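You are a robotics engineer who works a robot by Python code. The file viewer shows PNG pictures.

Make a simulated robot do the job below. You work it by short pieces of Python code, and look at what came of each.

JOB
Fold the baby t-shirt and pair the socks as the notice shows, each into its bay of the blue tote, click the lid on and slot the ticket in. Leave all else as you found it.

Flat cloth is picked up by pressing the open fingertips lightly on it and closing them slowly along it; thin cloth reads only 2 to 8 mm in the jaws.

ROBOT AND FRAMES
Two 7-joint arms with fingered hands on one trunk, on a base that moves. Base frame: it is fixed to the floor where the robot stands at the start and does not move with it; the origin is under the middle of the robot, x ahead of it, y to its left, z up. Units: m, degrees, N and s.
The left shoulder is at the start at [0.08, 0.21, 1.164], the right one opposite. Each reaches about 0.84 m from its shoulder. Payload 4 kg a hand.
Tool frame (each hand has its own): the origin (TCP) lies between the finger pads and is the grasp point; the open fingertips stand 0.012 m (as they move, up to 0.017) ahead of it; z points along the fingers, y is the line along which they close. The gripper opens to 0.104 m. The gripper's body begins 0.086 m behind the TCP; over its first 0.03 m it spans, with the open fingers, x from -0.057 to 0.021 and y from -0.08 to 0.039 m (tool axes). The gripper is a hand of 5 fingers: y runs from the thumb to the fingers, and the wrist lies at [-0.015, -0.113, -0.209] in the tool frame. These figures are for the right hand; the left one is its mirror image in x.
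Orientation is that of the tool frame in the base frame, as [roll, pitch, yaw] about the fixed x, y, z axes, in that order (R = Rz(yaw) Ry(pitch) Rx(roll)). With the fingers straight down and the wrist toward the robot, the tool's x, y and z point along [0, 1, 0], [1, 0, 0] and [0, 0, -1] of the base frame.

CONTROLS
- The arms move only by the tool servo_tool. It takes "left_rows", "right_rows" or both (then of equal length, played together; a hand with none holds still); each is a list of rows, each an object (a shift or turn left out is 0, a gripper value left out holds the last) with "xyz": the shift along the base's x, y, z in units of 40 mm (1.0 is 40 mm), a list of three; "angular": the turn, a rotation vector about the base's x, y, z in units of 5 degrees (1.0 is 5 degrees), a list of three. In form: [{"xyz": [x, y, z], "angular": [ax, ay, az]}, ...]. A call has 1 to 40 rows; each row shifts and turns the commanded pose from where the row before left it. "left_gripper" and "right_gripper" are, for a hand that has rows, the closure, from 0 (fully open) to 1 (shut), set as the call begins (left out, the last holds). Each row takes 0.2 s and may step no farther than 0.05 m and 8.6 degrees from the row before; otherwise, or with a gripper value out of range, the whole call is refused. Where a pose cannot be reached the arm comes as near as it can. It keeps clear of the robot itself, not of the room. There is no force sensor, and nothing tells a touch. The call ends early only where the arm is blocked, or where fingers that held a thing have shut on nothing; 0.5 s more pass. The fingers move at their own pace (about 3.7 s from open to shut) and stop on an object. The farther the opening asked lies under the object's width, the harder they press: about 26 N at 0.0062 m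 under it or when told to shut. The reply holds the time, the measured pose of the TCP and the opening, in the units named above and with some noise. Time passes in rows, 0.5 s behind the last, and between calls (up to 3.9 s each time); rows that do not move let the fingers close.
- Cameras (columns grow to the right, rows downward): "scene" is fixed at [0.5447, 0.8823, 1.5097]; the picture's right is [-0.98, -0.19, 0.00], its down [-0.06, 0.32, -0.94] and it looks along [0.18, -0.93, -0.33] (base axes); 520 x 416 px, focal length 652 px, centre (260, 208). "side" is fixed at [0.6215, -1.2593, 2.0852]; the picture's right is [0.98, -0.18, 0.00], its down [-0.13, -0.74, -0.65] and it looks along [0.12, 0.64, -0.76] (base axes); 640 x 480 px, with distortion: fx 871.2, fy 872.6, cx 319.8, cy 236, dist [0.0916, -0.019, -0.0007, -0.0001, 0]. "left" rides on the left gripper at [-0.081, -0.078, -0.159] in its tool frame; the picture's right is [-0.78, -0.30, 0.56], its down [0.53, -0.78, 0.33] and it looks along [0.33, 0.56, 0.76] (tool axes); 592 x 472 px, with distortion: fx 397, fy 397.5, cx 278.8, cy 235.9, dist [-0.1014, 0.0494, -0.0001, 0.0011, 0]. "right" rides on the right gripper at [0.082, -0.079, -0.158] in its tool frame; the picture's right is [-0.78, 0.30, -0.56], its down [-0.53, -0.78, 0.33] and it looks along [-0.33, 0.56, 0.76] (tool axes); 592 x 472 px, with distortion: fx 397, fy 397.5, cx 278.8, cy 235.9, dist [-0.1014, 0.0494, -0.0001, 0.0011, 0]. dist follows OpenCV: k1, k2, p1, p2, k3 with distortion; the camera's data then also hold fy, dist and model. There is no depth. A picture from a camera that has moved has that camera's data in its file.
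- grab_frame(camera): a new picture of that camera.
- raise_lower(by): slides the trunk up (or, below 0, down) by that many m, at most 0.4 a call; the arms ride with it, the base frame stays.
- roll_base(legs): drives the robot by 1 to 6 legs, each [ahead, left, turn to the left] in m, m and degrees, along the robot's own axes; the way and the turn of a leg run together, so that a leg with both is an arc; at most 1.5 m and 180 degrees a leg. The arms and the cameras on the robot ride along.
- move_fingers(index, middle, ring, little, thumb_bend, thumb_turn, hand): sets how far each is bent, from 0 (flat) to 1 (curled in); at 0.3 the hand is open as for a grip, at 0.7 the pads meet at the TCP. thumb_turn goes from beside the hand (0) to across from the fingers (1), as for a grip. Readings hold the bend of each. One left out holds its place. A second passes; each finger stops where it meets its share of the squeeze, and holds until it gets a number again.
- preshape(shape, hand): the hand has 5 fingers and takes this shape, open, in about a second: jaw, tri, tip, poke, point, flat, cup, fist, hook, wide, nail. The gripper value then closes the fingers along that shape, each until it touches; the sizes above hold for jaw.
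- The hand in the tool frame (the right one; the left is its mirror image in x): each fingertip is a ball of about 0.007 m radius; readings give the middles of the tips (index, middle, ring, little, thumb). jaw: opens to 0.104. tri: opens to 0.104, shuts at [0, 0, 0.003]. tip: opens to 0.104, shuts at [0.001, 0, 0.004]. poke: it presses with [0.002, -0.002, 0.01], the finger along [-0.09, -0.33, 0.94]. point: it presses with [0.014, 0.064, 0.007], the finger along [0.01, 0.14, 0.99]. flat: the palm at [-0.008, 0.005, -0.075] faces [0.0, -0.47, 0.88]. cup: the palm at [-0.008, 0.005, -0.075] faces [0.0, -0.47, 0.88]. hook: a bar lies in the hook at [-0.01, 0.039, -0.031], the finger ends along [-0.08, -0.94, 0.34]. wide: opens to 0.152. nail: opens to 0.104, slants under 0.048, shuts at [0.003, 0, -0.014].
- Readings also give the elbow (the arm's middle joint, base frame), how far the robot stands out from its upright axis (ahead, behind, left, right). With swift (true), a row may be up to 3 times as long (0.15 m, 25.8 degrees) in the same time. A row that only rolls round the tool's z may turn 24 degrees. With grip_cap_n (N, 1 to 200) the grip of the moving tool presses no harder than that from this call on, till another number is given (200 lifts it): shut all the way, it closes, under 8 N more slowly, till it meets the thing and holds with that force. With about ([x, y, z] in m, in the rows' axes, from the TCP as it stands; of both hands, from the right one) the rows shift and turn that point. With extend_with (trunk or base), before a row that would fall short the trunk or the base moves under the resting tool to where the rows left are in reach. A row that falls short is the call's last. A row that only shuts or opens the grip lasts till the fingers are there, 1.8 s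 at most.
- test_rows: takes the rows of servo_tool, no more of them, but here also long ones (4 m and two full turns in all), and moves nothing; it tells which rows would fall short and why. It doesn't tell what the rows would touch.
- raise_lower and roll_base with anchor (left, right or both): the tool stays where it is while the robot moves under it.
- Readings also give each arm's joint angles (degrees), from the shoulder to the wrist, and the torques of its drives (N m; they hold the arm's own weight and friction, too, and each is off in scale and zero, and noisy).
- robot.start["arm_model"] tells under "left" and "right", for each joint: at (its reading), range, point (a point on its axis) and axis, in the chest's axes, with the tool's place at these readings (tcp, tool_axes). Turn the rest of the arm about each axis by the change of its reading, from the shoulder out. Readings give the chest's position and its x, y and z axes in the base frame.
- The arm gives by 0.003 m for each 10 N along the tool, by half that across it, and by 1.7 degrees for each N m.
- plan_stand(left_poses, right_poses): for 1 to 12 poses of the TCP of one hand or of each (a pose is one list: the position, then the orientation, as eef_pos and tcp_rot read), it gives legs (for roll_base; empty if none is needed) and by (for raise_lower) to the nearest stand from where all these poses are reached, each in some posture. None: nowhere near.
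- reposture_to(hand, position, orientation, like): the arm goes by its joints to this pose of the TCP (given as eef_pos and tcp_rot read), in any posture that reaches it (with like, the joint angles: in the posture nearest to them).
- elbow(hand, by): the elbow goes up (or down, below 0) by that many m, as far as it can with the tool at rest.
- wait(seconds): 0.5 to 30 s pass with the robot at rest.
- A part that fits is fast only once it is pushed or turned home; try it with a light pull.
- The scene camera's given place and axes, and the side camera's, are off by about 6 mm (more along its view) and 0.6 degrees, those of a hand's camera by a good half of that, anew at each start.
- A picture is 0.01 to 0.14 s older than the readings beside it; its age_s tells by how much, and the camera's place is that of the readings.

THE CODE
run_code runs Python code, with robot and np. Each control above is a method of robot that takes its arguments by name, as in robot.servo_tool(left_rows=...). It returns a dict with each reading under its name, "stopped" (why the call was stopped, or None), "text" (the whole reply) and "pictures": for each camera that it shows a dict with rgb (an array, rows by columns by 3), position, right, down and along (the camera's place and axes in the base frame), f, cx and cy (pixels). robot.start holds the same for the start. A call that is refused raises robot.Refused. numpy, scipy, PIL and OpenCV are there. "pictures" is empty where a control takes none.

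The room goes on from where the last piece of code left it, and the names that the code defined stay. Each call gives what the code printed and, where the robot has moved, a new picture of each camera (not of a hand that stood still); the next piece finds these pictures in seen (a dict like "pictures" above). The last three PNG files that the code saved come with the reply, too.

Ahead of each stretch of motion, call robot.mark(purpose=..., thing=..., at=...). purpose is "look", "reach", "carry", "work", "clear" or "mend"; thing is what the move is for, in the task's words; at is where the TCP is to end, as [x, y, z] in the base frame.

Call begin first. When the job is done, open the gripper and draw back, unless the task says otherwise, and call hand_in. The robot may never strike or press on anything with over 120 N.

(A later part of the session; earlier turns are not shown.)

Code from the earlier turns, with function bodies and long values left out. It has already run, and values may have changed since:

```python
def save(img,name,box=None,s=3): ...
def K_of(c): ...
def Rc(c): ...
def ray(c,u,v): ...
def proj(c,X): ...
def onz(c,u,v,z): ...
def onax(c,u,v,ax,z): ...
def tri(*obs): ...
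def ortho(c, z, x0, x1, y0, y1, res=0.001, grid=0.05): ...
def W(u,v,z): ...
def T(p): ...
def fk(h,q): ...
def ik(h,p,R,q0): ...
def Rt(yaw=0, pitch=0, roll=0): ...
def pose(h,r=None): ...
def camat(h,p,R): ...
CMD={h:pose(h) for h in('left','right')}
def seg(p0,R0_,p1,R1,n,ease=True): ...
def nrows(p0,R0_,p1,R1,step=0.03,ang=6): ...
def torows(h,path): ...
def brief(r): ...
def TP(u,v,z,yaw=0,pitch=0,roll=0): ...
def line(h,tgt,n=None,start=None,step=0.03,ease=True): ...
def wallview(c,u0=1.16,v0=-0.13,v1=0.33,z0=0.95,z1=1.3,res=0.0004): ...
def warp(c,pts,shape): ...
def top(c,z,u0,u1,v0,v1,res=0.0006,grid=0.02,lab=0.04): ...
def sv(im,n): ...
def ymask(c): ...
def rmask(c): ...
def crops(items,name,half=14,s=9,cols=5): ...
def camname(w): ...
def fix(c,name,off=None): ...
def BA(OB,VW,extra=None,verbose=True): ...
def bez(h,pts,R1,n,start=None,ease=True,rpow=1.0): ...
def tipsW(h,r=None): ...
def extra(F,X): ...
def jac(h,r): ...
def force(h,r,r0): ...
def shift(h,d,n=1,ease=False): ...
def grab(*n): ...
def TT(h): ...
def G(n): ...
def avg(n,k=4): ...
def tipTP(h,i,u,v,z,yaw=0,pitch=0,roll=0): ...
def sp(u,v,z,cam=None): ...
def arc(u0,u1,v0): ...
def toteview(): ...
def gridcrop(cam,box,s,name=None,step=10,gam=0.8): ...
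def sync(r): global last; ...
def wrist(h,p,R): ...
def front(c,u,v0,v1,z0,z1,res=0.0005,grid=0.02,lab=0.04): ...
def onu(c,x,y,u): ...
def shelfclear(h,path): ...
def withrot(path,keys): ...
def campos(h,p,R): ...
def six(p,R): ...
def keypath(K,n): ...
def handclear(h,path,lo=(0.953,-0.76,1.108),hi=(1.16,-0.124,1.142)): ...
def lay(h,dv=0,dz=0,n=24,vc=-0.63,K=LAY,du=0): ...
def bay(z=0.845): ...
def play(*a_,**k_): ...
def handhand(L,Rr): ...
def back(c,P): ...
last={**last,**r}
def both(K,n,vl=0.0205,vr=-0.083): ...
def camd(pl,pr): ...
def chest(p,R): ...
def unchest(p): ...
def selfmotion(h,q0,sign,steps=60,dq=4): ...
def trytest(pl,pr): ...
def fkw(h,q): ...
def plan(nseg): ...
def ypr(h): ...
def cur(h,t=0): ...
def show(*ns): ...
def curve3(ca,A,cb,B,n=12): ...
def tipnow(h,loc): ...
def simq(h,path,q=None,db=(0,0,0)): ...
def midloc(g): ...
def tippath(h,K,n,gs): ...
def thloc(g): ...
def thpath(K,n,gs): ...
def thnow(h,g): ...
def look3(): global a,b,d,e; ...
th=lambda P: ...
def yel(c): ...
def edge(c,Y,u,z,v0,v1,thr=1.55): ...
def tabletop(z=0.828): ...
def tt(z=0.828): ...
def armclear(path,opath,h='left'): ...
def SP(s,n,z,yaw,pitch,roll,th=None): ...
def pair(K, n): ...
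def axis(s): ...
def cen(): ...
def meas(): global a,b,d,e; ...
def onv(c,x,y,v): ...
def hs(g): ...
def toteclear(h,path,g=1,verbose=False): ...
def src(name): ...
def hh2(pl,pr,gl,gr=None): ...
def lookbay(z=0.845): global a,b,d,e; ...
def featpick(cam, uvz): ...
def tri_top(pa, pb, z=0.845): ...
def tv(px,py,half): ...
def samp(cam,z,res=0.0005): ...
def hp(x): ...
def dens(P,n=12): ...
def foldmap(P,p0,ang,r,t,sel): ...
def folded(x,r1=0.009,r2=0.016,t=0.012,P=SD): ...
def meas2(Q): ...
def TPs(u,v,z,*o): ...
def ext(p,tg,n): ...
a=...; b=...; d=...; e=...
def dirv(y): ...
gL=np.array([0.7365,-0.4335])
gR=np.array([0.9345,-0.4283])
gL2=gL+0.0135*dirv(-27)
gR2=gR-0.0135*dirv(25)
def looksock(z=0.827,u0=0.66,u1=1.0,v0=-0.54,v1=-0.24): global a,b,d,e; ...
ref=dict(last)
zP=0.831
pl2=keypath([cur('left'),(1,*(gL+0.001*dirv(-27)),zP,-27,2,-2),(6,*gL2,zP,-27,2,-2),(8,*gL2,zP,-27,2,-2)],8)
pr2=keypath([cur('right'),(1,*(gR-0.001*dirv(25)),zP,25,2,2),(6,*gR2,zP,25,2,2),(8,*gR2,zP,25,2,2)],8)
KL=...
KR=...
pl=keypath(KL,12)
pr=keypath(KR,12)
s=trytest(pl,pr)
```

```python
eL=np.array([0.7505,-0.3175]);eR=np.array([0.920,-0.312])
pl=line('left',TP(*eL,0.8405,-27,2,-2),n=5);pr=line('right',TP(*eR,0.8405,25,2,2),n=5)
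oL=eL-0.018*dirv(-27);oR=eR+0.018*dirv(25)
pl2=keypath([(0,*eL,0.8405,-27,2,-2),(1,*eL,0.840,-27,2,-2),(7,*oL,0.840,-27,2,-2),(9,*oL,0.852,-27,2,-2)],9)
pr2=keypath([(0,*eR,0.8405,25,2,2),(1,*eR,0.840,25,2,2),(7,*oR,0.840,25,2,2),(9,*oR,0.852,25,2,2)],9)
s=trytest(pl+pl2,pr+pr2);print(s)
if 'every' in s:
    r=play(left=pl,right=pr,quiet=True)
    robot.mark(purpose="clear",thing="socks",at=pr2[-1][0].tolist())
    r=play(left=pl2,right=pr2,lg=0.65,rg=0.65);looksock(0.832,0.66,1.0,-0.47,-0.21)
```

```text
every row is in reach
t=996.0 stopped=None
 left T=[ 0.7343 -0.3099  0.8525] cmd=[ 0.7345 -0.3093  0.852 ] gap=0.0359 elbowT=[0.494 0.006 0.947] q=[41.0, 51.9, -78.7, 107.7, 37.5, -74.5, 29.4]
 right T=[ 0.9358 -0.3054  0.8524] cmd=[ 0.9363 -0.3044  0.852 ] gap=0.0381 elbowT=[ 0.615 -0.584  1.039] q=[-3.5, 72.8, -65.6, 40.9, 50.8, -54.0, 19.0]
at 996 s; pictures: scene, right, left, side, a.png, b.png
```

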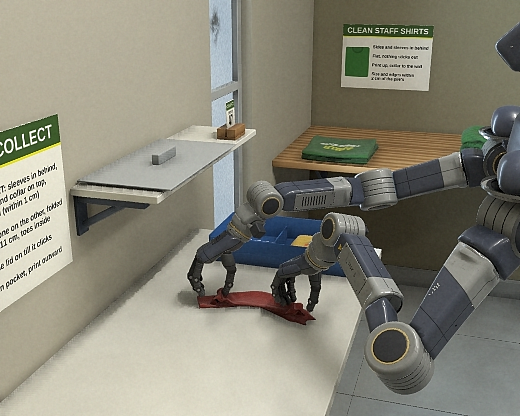

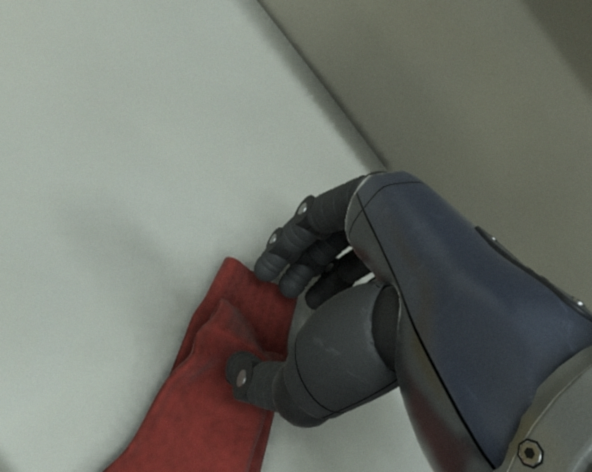

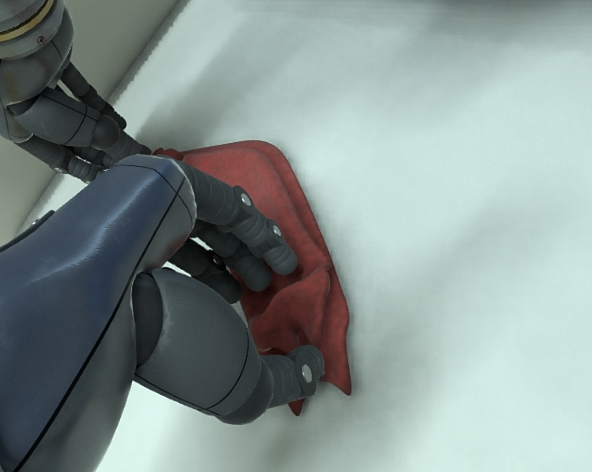

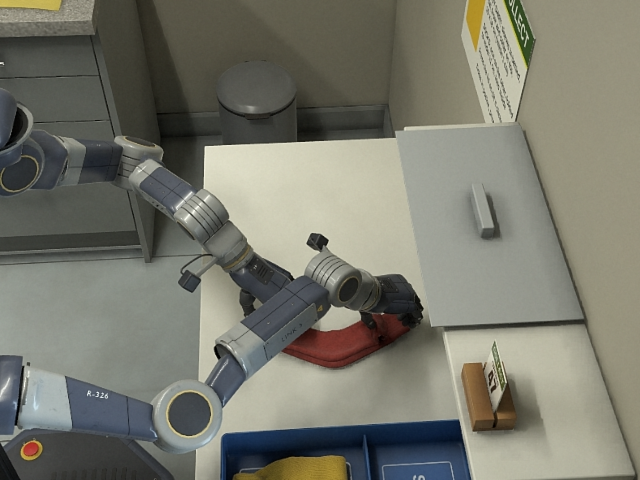

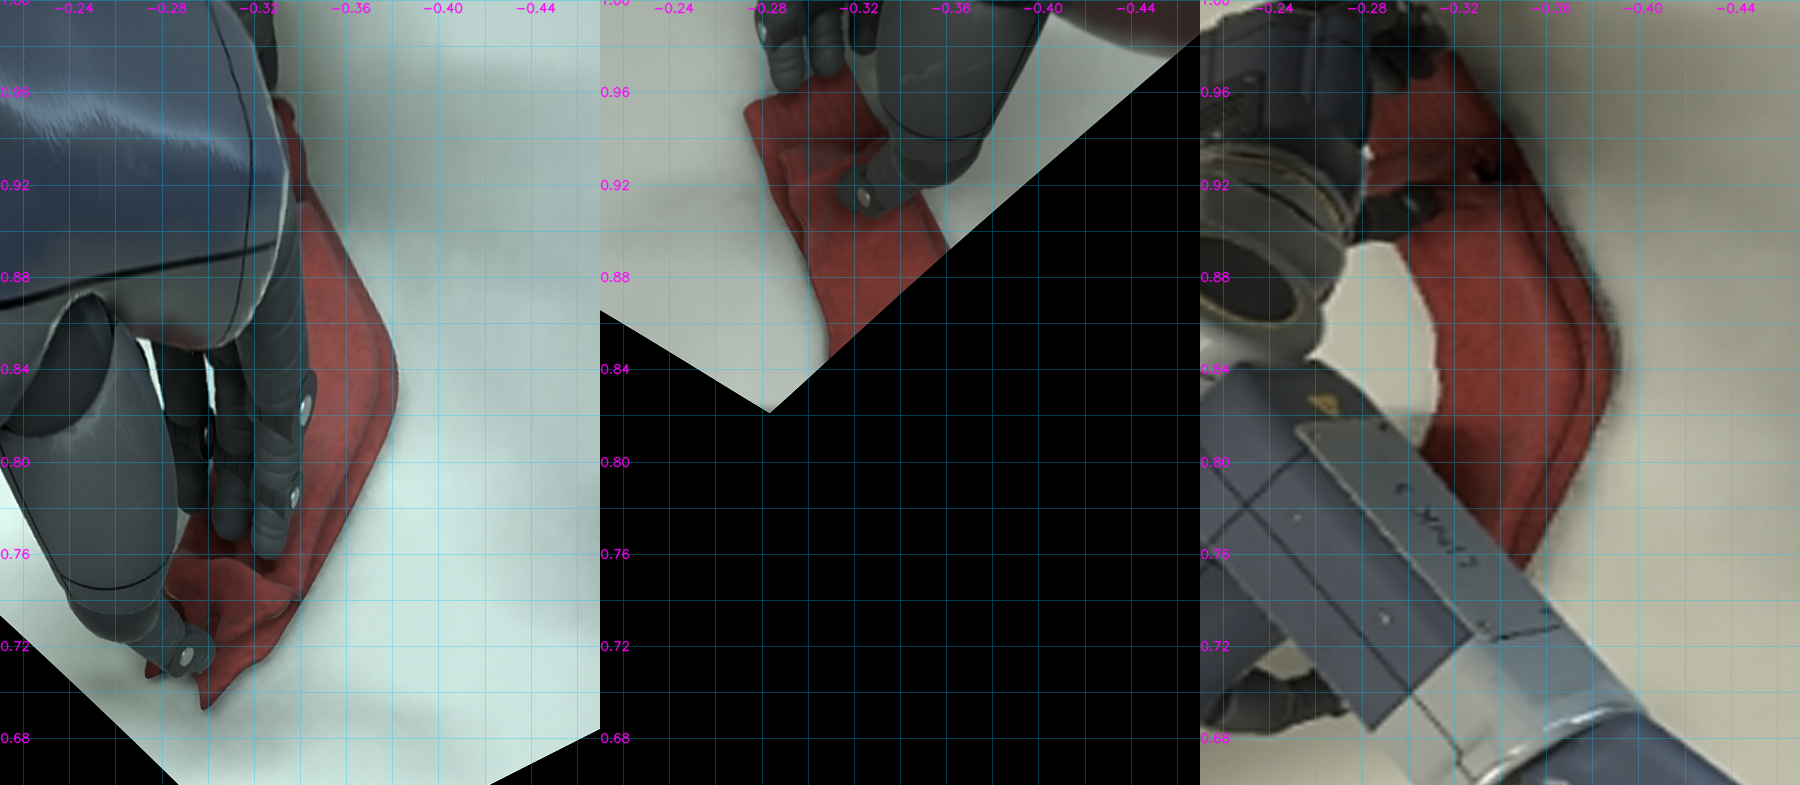

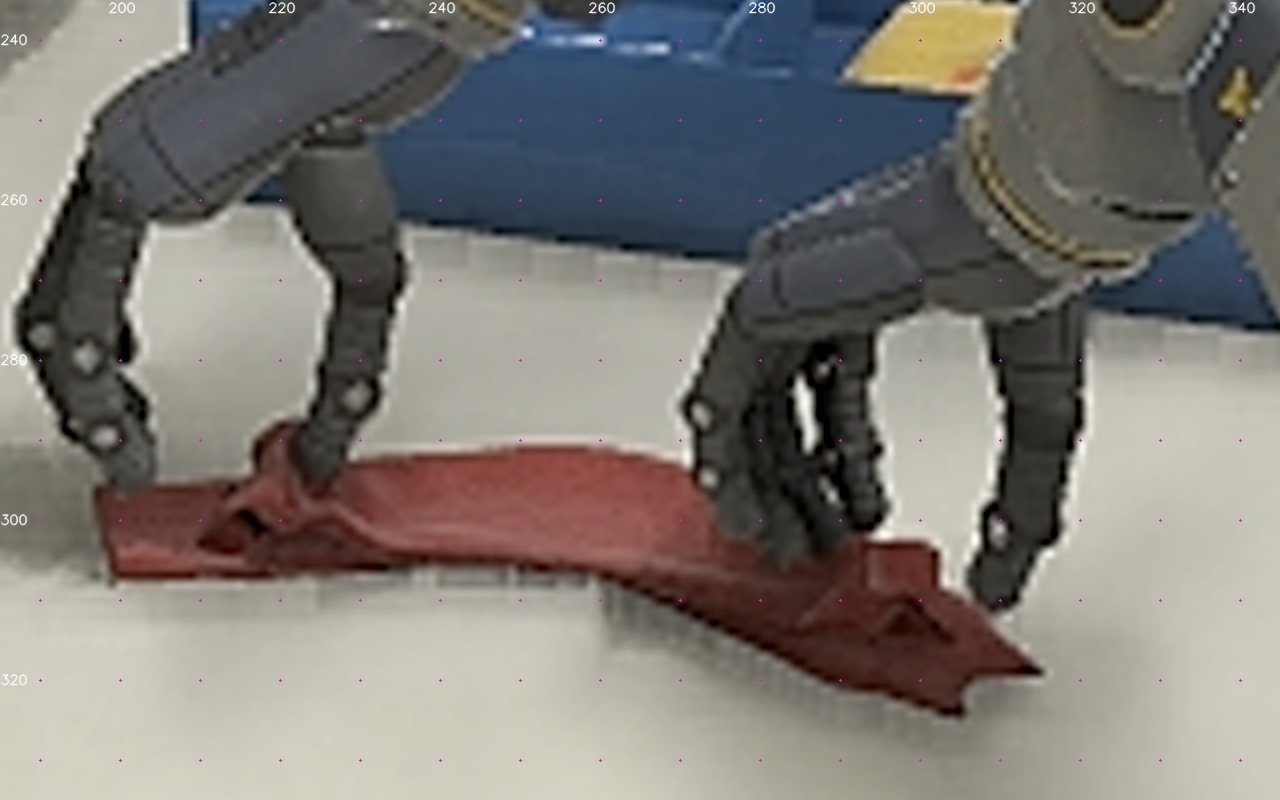

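```python
gridcrop(a,(220,240,380,430),6,'a.png',step=10,gam=0.7)
gridcrop(b,(150,240,320,430),6,'b.png',step=10,gam=0.7)
for nm,(x,y,v) in {'cuff crest far':(220,288,-0.33),'cuff crest near':(217.5,295,-0.295),'cuff edge near':(210,303,-0.285),'toe crest':(298,302.5,-0.31),'toe crest near':(298,310,-0.285),'toe tip':(304,315,-0.28)}.items():
    print(nm,onv(e,x,y,v).round(4))
for h in('left','right'):print(h,T(tipsW(h)).round(3).tolist())
```

```text
cuff crest far [ 0.9273 -0.33    0.8486]
cuff crest near [ 0.9203 -0.295   0.8487]
cuff edge near [ 0.9348 -0.285   0.8314]
toe crest [ 0.7386 -0.31    0.85  ]
toe crest near [ 0.7323 -0.285   0.8454]
toe tip [ 0.7178 -0.28    0.8382]
left [[0.754, -0.327, 0.849], [0.762, -0.313, 0.849], [0.77, -0.297, 0.853], [0.779, -0.284, 0.864], [0.711, -0.298, 0.848]]
right [[0.957, -0.289, 0.849], [0.964, -0.304, 0.849], [0.97, -0.32, 0.851], [0.978, -0.334, 0.863], [0.911, -0.316, 0.849]]
at 996 s; pictures: a.png, b.png
```

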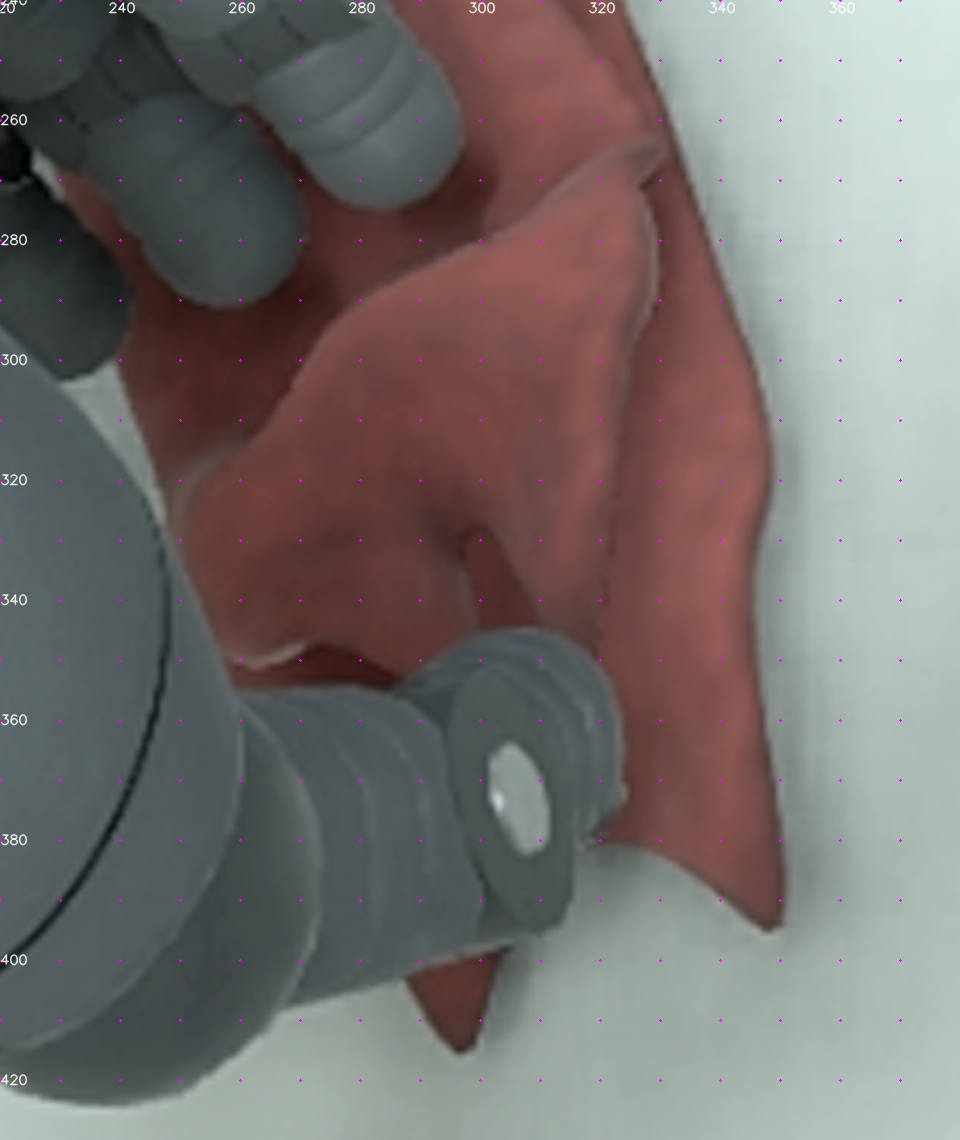

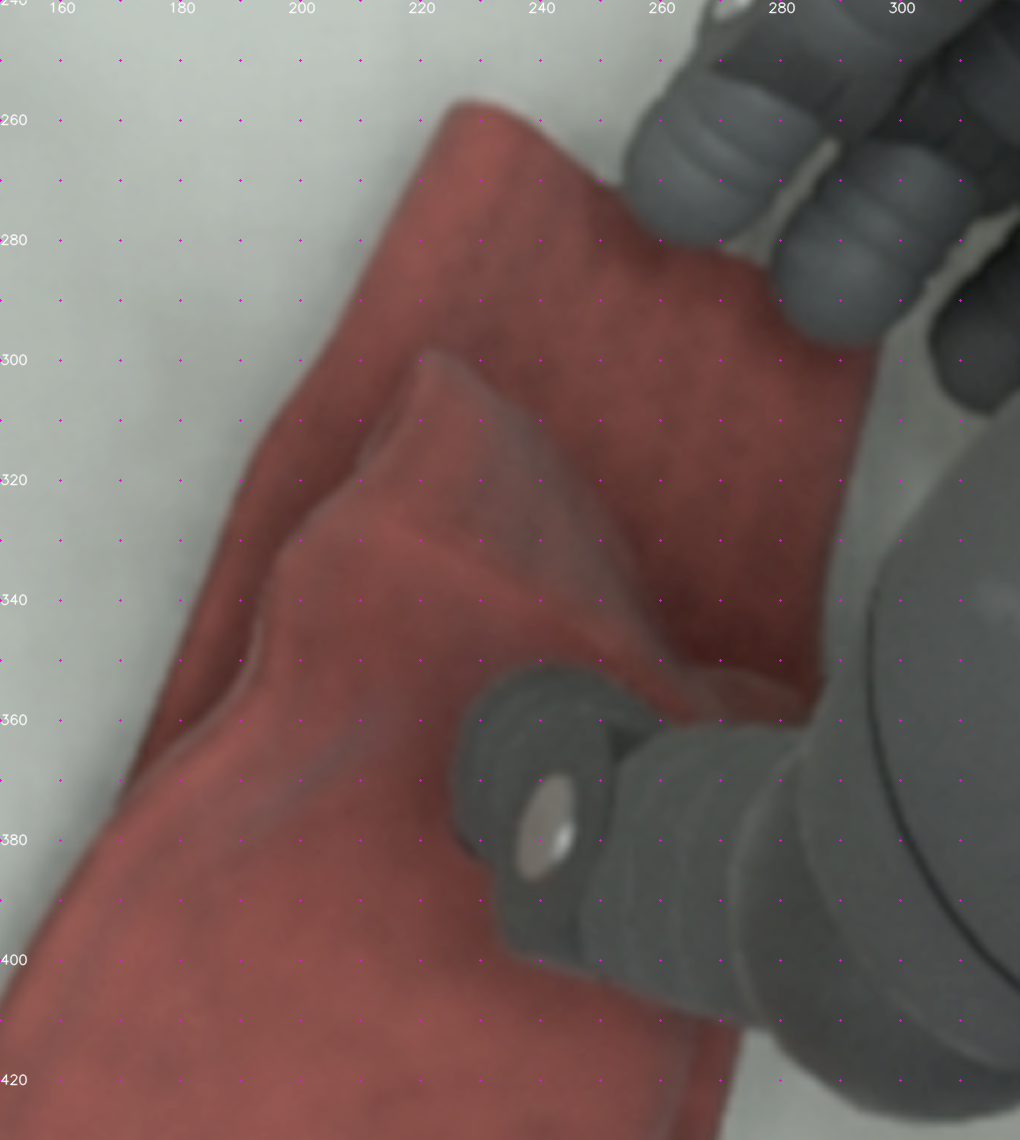

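```python
hL=np.array([0.750,-0.3160]);hR=np.array([0.9140,-0.3155])
pl=keypath([cur('left'),(2,0.737,-0.311,0.866,-27,1,-2),(5,*hL,0.865,-27,-2,-2),(9,*hL,0.8385,-27,-2,-2)],9)
pr=keypath([cur('right'),(2,0.931,-0.307,0.868,25,4,2),(5,*hR,0.867,25,6,2),(9,*hR,0.8385,25,6,2)],9)
oL=hL-0.0135*dirv(-27);oR=hR+0.0155*dirv(25)
pl2=keypath([(0,*hL,0.8385,-27,-2,-2),(5,*oL,0.838,-27,-1,-2),(7,*oL,0.838,-27,-1,-2),(10,*oL,0.858,-27,1,-2)],10)
pr2=keypath([(0,*hR,0.8385,25,6,2),(6,*oR,0.838,25,2,2),(7,*oR,0.838,25,2,2),(10,*oR,0.858,25,2,2)],10)
s=trytest(pl+pl2,pr+pr2);print(s,hh2(pl,pr,0.87),hh2(pl2,pr2,0.6))
if 'every' in s and hh2(pl,pr,0.87)>-0.002:
    robot.mark(purpose="work",thing="socks",at=pr2[6][0].tolist())
    r=play(left=pl[:1],right=pr[:1],quiet=True) if False else None
    r=play(left=pl,right=pr,lg=0.87,rg=0.87)
    r=play(left=pl2,right=pr2,lg=0.61,rg=0.57);looksock(0.832,0.66,1.0,-0.47,-0.21)
```

```text
every row is in reach -0.0097 0.0018
at 996 s; pictures: scene, side
```

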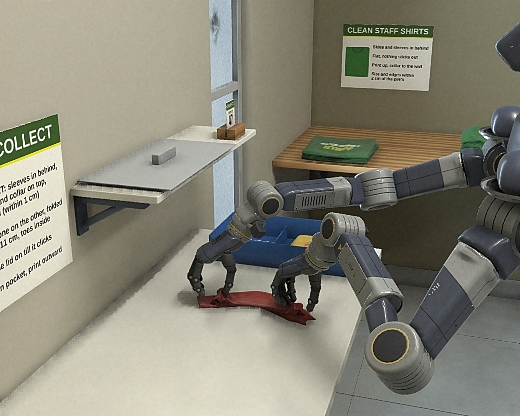

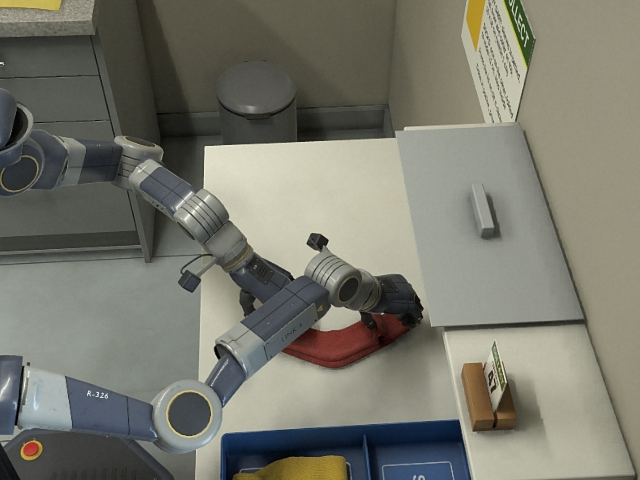

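```python
def mk(pL,pR,yR):
    pl=keypath([cur('left'),(2,0.737,-0.311,0.866,-27,3,-2),(5,*hL,0.865,-27,pL,-2),(9,*hL,0.8385,-27,pL,-2)],9)
    pr=keypath([cur('right'),(2,0.931,-0.307,0.868,(25+yR)/2,2,2),(5,*hR,0.867,yR,pR,2),(9,*hR,0.8385,yR,pR,2)],9)
    pl2=keypath([(0,*hL,0.8385,-27,pL,-2),(5,*oL,0.838,-27,0,-2),(7,*oL,0.838,-27,0,-2),(10,*oL,0.858,-27,1,-2)],10)
    pr2=keypath([(0,*hR,0.8385,yR,pR,2),(6,*oR,0.838,24,2,2),(7,*oR,0.838,24,2,2),(10,*oR,0.858,25,2,2)],10)
    return pl,pr,pl2,pr2
for c_ in((2,3,25),(2,2,21),(3,2,23)):
    pl,pr,pl2,pr2=mk(*c_);print(c_,hh2(pl,pr,0.87),hh2(pl2,pr2,0.7))
pl,pr,pl2,pr2=mk(2,2,22)
s=trytest(pl+pl2,pr+pr2);print(s,hh2(pl,pr,0.87))
if 'every' in s and hh2(pl,pr,0.87)>0:
    robot.mark(purpose="work",thing="socks",at=pr2[6][0].tolist())
    r=play(left=pl,right=pr,lg=0.87,rg=0.87)
    r=play(left=pl2,right=pr2,lg=0.61,rg=0.57);looksock(0.832,0.66,1.0,-0.47,-0.21)
```

```text
(2, 3, 25) 0.0073 0.0135
(2, 2, 21) 0.0129 0.0166
(3, 2, 23) 0.0133 0.0161
every row is in reach 0.012
t=998.3 stopped=None
 left T=[ 0.7502 -0.3173  0.8396] cmd=[ 0.75   -0.316   0.8385] gap=0.0138 elbowT=[ 0.499 -0.001  0.946] q=[38.9, 51.6, -78.9, 103.4, 36.7, -71.1, 28.8]
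 right T=[ 0.9132 -0.316   0.8394] cmd=[ 0.914  -0.3155  0.8385] gap=0.0149 elbowT=[ 0.609 -0.609  1.025] q=[1.5, 69.6, -69.4, 51.2, 45.6, -55.9, 28.7]
t=1000.7 stopped=None
 left T=[ 0.7374 -0.3104  0.8589] cmd=[ 0.738  -0.3099  0.858 ] gap=0.0397 elbowT=[0.501 0.003 0.952] q=[39.6, 53.0, -77.0, 106.9, 39.2, -75.7, 29.2]
 right T=[ 0.9275 -0.3097  0.8596] cmd=[ 0.928  -0.3089  0.858 ] gap=0.0448 elbowT=[ 0.614 -0.595  1.038] q=[-1.1, 72.5, -66.7, 45.7, 49.9, -55.7, 21.3]
at 1001 s; pictures: scene, right, left, side, a.png, b.png
```

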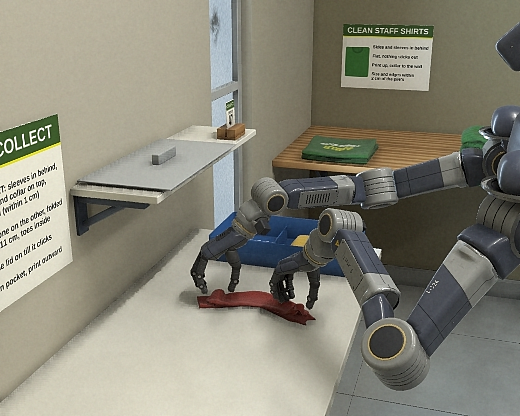

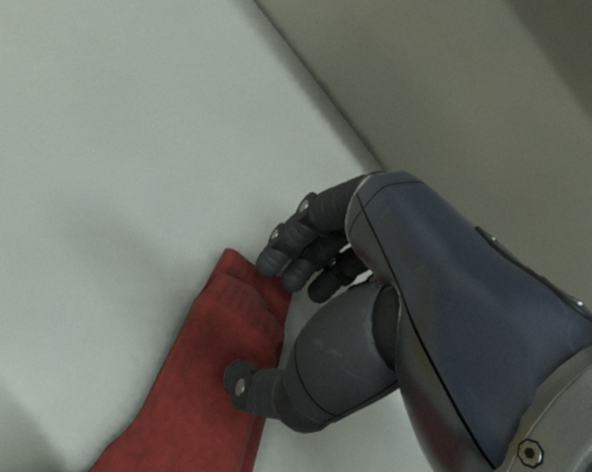

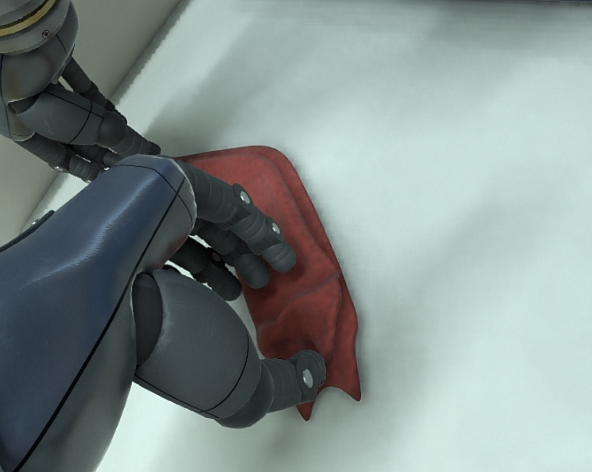

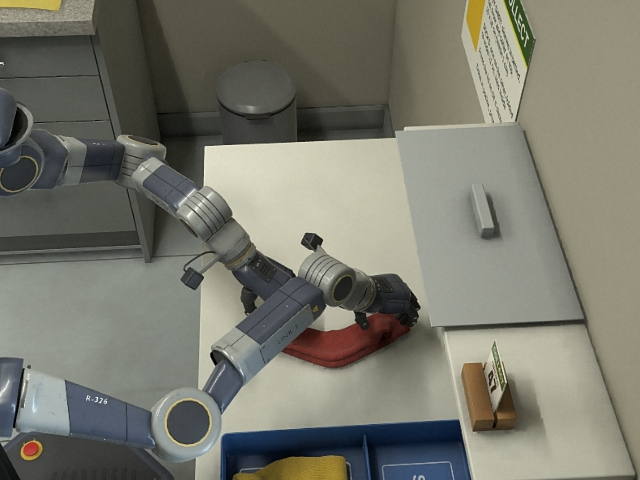

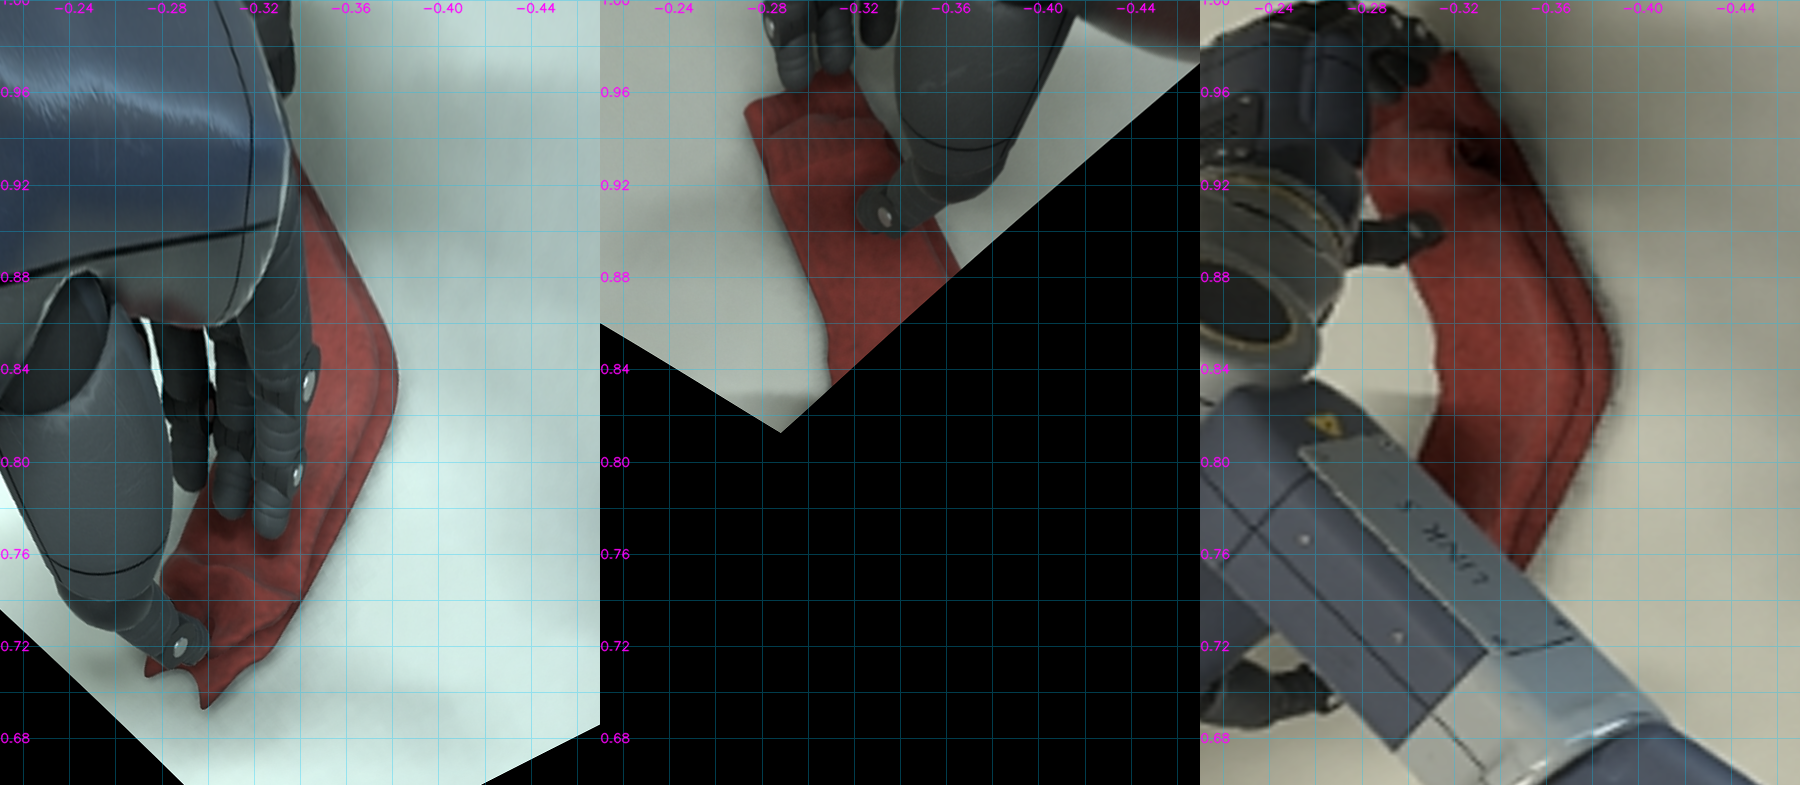

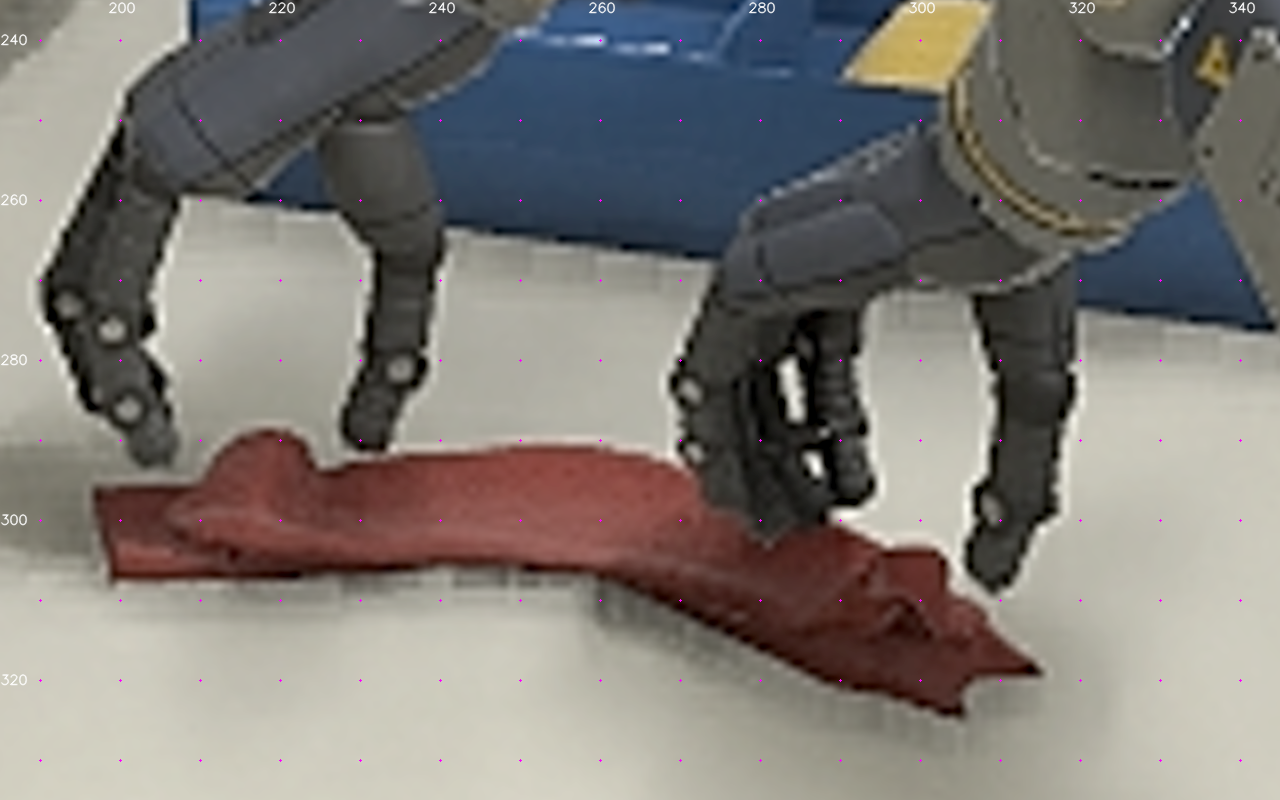

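```python
tL=np.array([0.7305,-0.3045]);zP=0.8325
pl=keypath([cur('left'),(3,*tL,0.856,-27,2,-2),(6,*tL,0.838,-27,2,-2),(8,*tL,zP,-27,2,-2)],8)
pr=keypath([cur('right'),(3,0.932,-0.35,0.895,25,4,2),(8,0.945,-0.475,0.915,25,4,2)],8)
tL2=tL+0.012*dirv(-27)
pl2=keypath([(0,*tL,zP,-27,2,-2),(6,*tL2,zP,-27,2,-2),(8,*tL2,zP,-27,2,-2)],8)
s=trytest(pl+pl2,pr+pr[-1:]*8);print(s,hh2(pl,pr,0.65),handclear('right',pr),toteclear('right',pr,0.7))
if 'every' in s and handclear('right',pr)>0.01:
    robot.mark(purpose="reach",thing="socks",at=pl2[-1][0].tolist())
    r=play(left=pl,right=pr,lg=0.72,rg=0.72)
    r=play(left=pl2,lg=1)
    pl3=keypath([cur('left'),(4,0.750,-0.314,0.856,-26,3,-2)],4)
    robot.mark(purpose="work",thing="socks",at=W(0.824,-0.337,0.848).tolist())
    r=play(left=pl3)
    looksock(0.832,0.66,1.0,-0.47,-0.21)
```

```text
every row is in reach 0.038 0.019 0.038
t=1002.9 stopped=None
 left T=[ 0.7305 -0.3057  0.8343] cmd=[ 0.7305 -0.3045  0.8325] gap=0.0286 elbowT=[0.478 0.007 0.935] q=[43.8, 48.5, -81.2, 107.6, 35.3, -72.1, 27.6]
 right T=[ 0.9446 -0.4761  0.9166] cmd=[ 0.945 -0.475  0.915] gap=0.027 elbowT=[ 0.589 -0.704  1.043] q=[21.7, 73.7, -62.6, 57.6, 60.0, -61.9, 4.5]
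t=1005.0 stopped=None
 left T=[ 0.7408 -0.3114  0.835 ] cmd=[ 0.7412 -0.3099  0.8325] gap=0.0 elbowT=[0.49  0.003 0.941] q=[41.4, 50.2, -80.2, 105.2, 36.2, -71.3, 28.1]
 right T=[ 0.9445 -0.4763  0.9167] cmd=[ 0.945 -0.475  0.915] gap=0.027 elbowT=[ 0.589 -0.704  1.043] q=[21.7, 73.7, -62.7, 57.6, 60.0, -61.9, 4.5]
t=1006.2 stopped=None
 left T=[ 0.75   -0.3147  0.857 ] cmd=[ 0.75  -0.314  0.856] gap=0.0 elbowT=[ 0.504 -0.     0.95 ] q=[38.5, 52.7, -76.8, 105.2, 37.2, -73.8, 29.8]
 right T=[ 0.9449 -0.4762  0.9165] cmd=[ 0.945 -0.475  0.915] gap=0.027 elbowT=[ 0.589 -0.704  1.043] q=[21.7, 73.7, -62.7, 57.7, 60.0, -62.0, 4.6]
at 1006 s; pictures: scene, right, left, side, a.png, b.png
```

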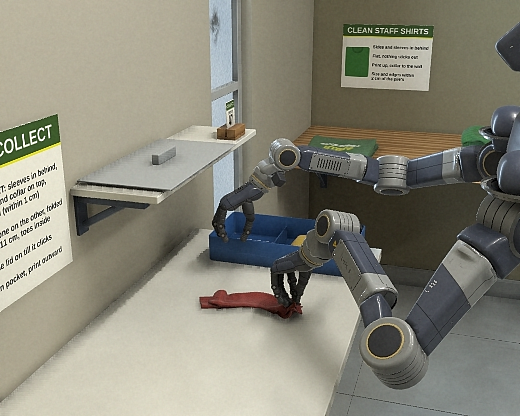

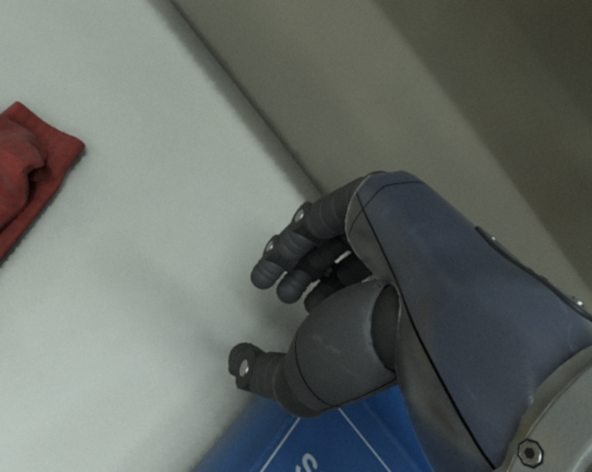

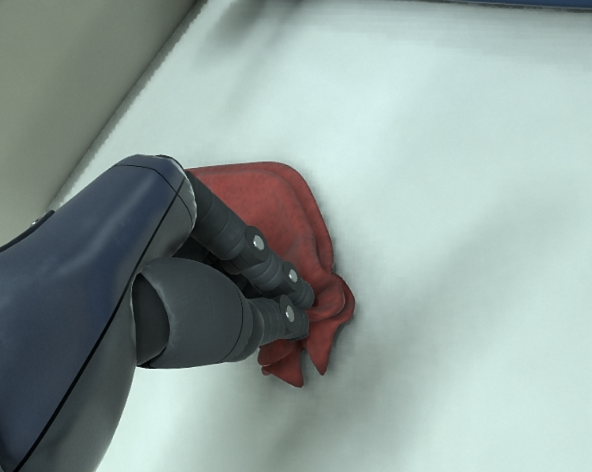

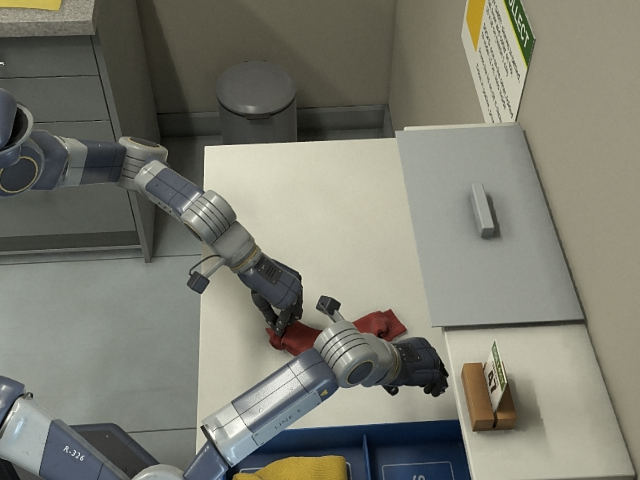

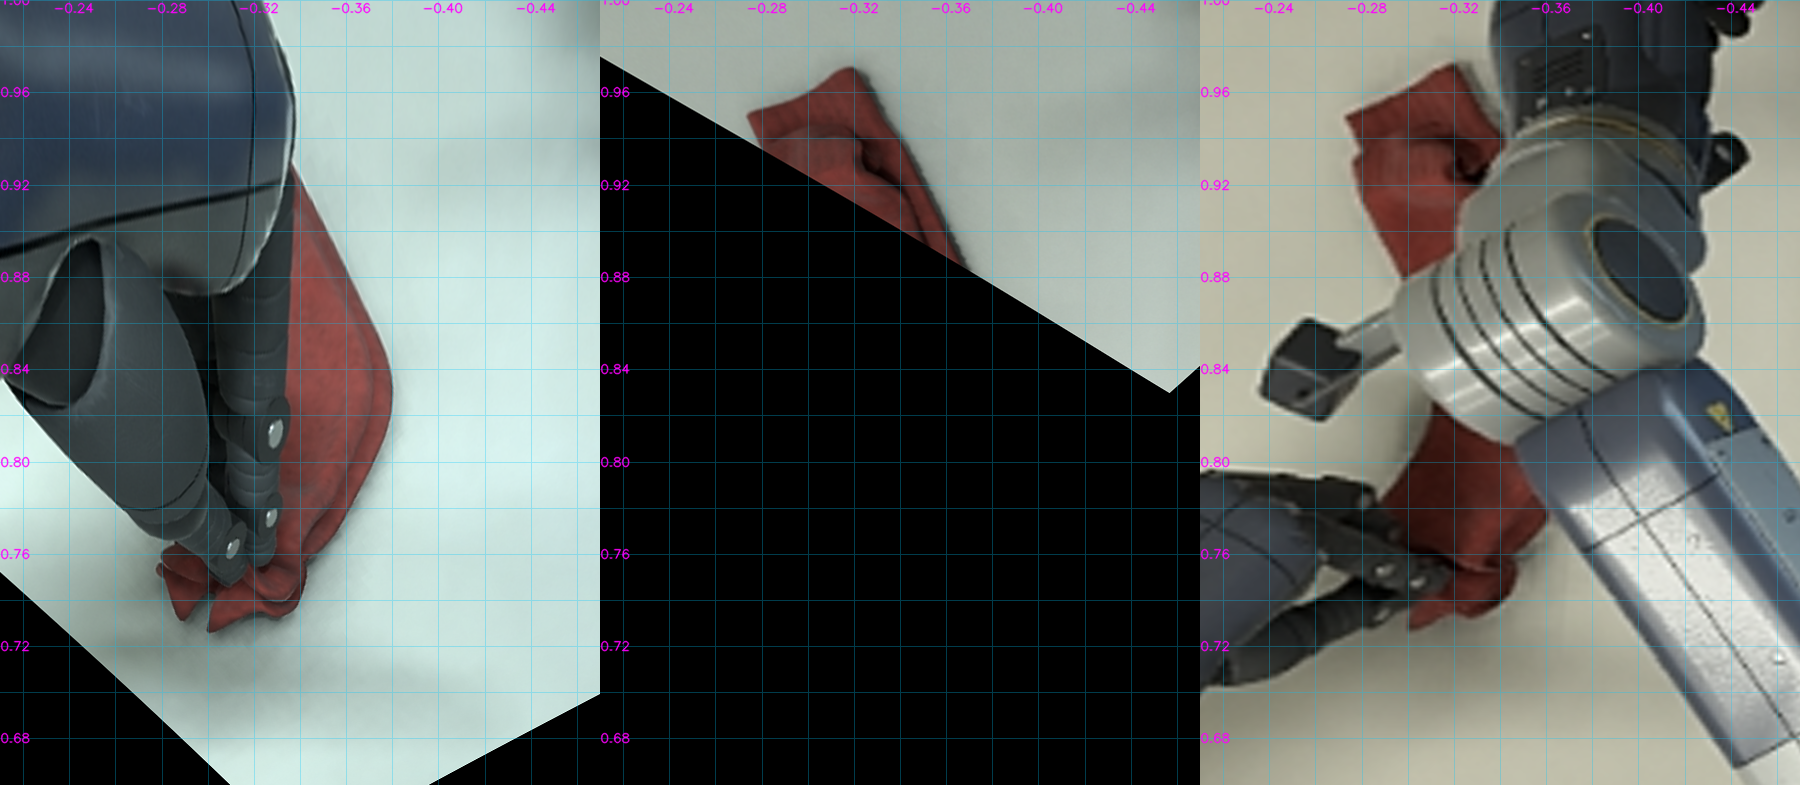

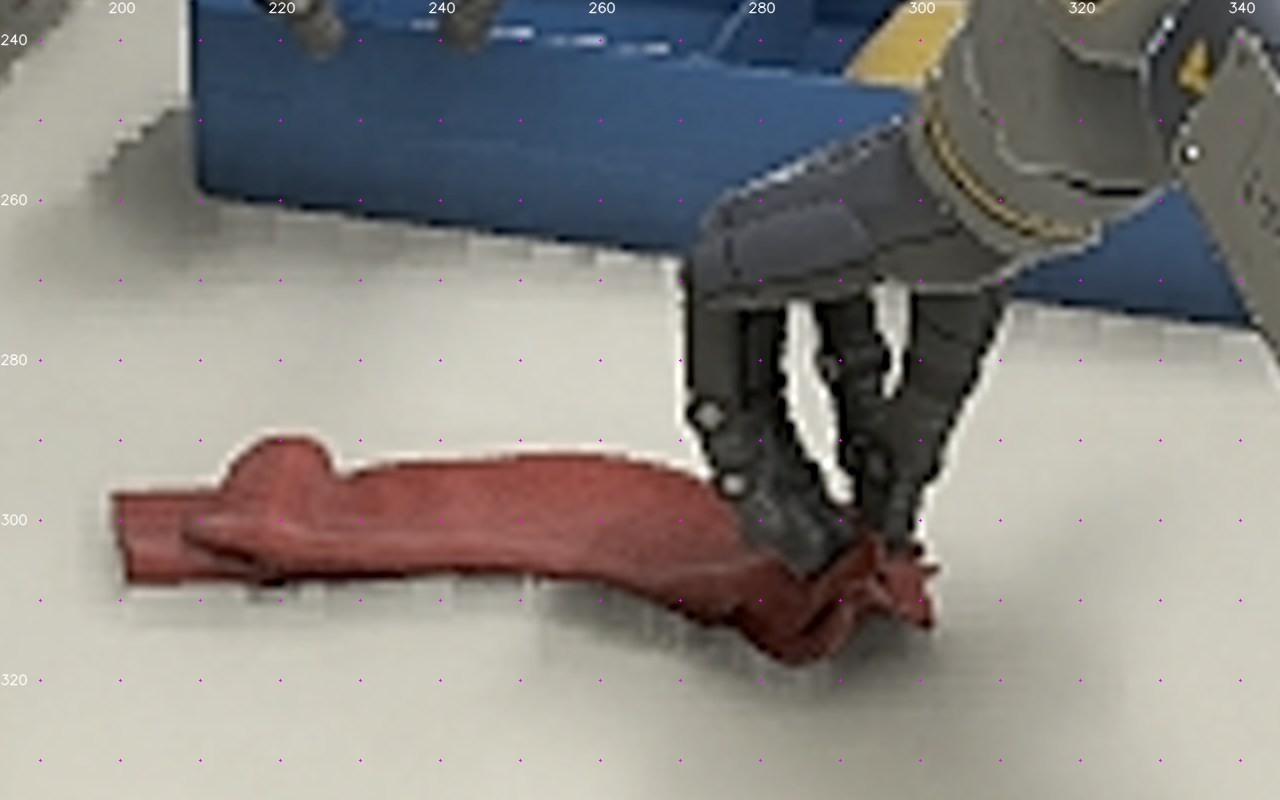

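```python
KL=[cur('left'),(4,0.768,-0.322,0.880,-23,4,-2),(8,0.797,-0.331,0.882,-18,6,-2),(12,0.817,-0.337,0.869,-14,8,-2),(15,0.821,-0.338,0.855,-13,8,-2)]
pl=keypath(KL,15);pr=[CMD['right']]*15
s=trytest(pl,None);print(s,hh2(pl,pr,1,0.72),simq('left',pl)[-1].round(0))
if 'every' in s and hh2(pl,pr,1,0.72)>0.005:
    r=play(left=pl);looksock(0.835,0.70,1.0,-0.45,-0.23)
```

```text
every row is in reach 0.0874 [ 26.  54. -73.  93.  24. -71.  45.   0.]
t=1009.7 stopped=None
 left T=[ 0.821  -0.3391  0.856 ] cmd=[ 0.821 -0.338  0.855] gap=0.0 elbowT=[ 0.54  -0.04   0.957] q=[25.9, 54.6, -72.8, 92.7, 24.5, -71.1, 44.6]
 right T=[ 0.9449 -0.4762  0.9165] cmd=[ 0.945 -0.475  0.915] gap=0.027 elbowT=[ 0.589 -0.704  1.043] q=[21.7, 73.7, -62.7, 57.8, 59.9, -61.9, 4.6]
at 1010 s; pictures: scene, left, side, a.png, b.png
```

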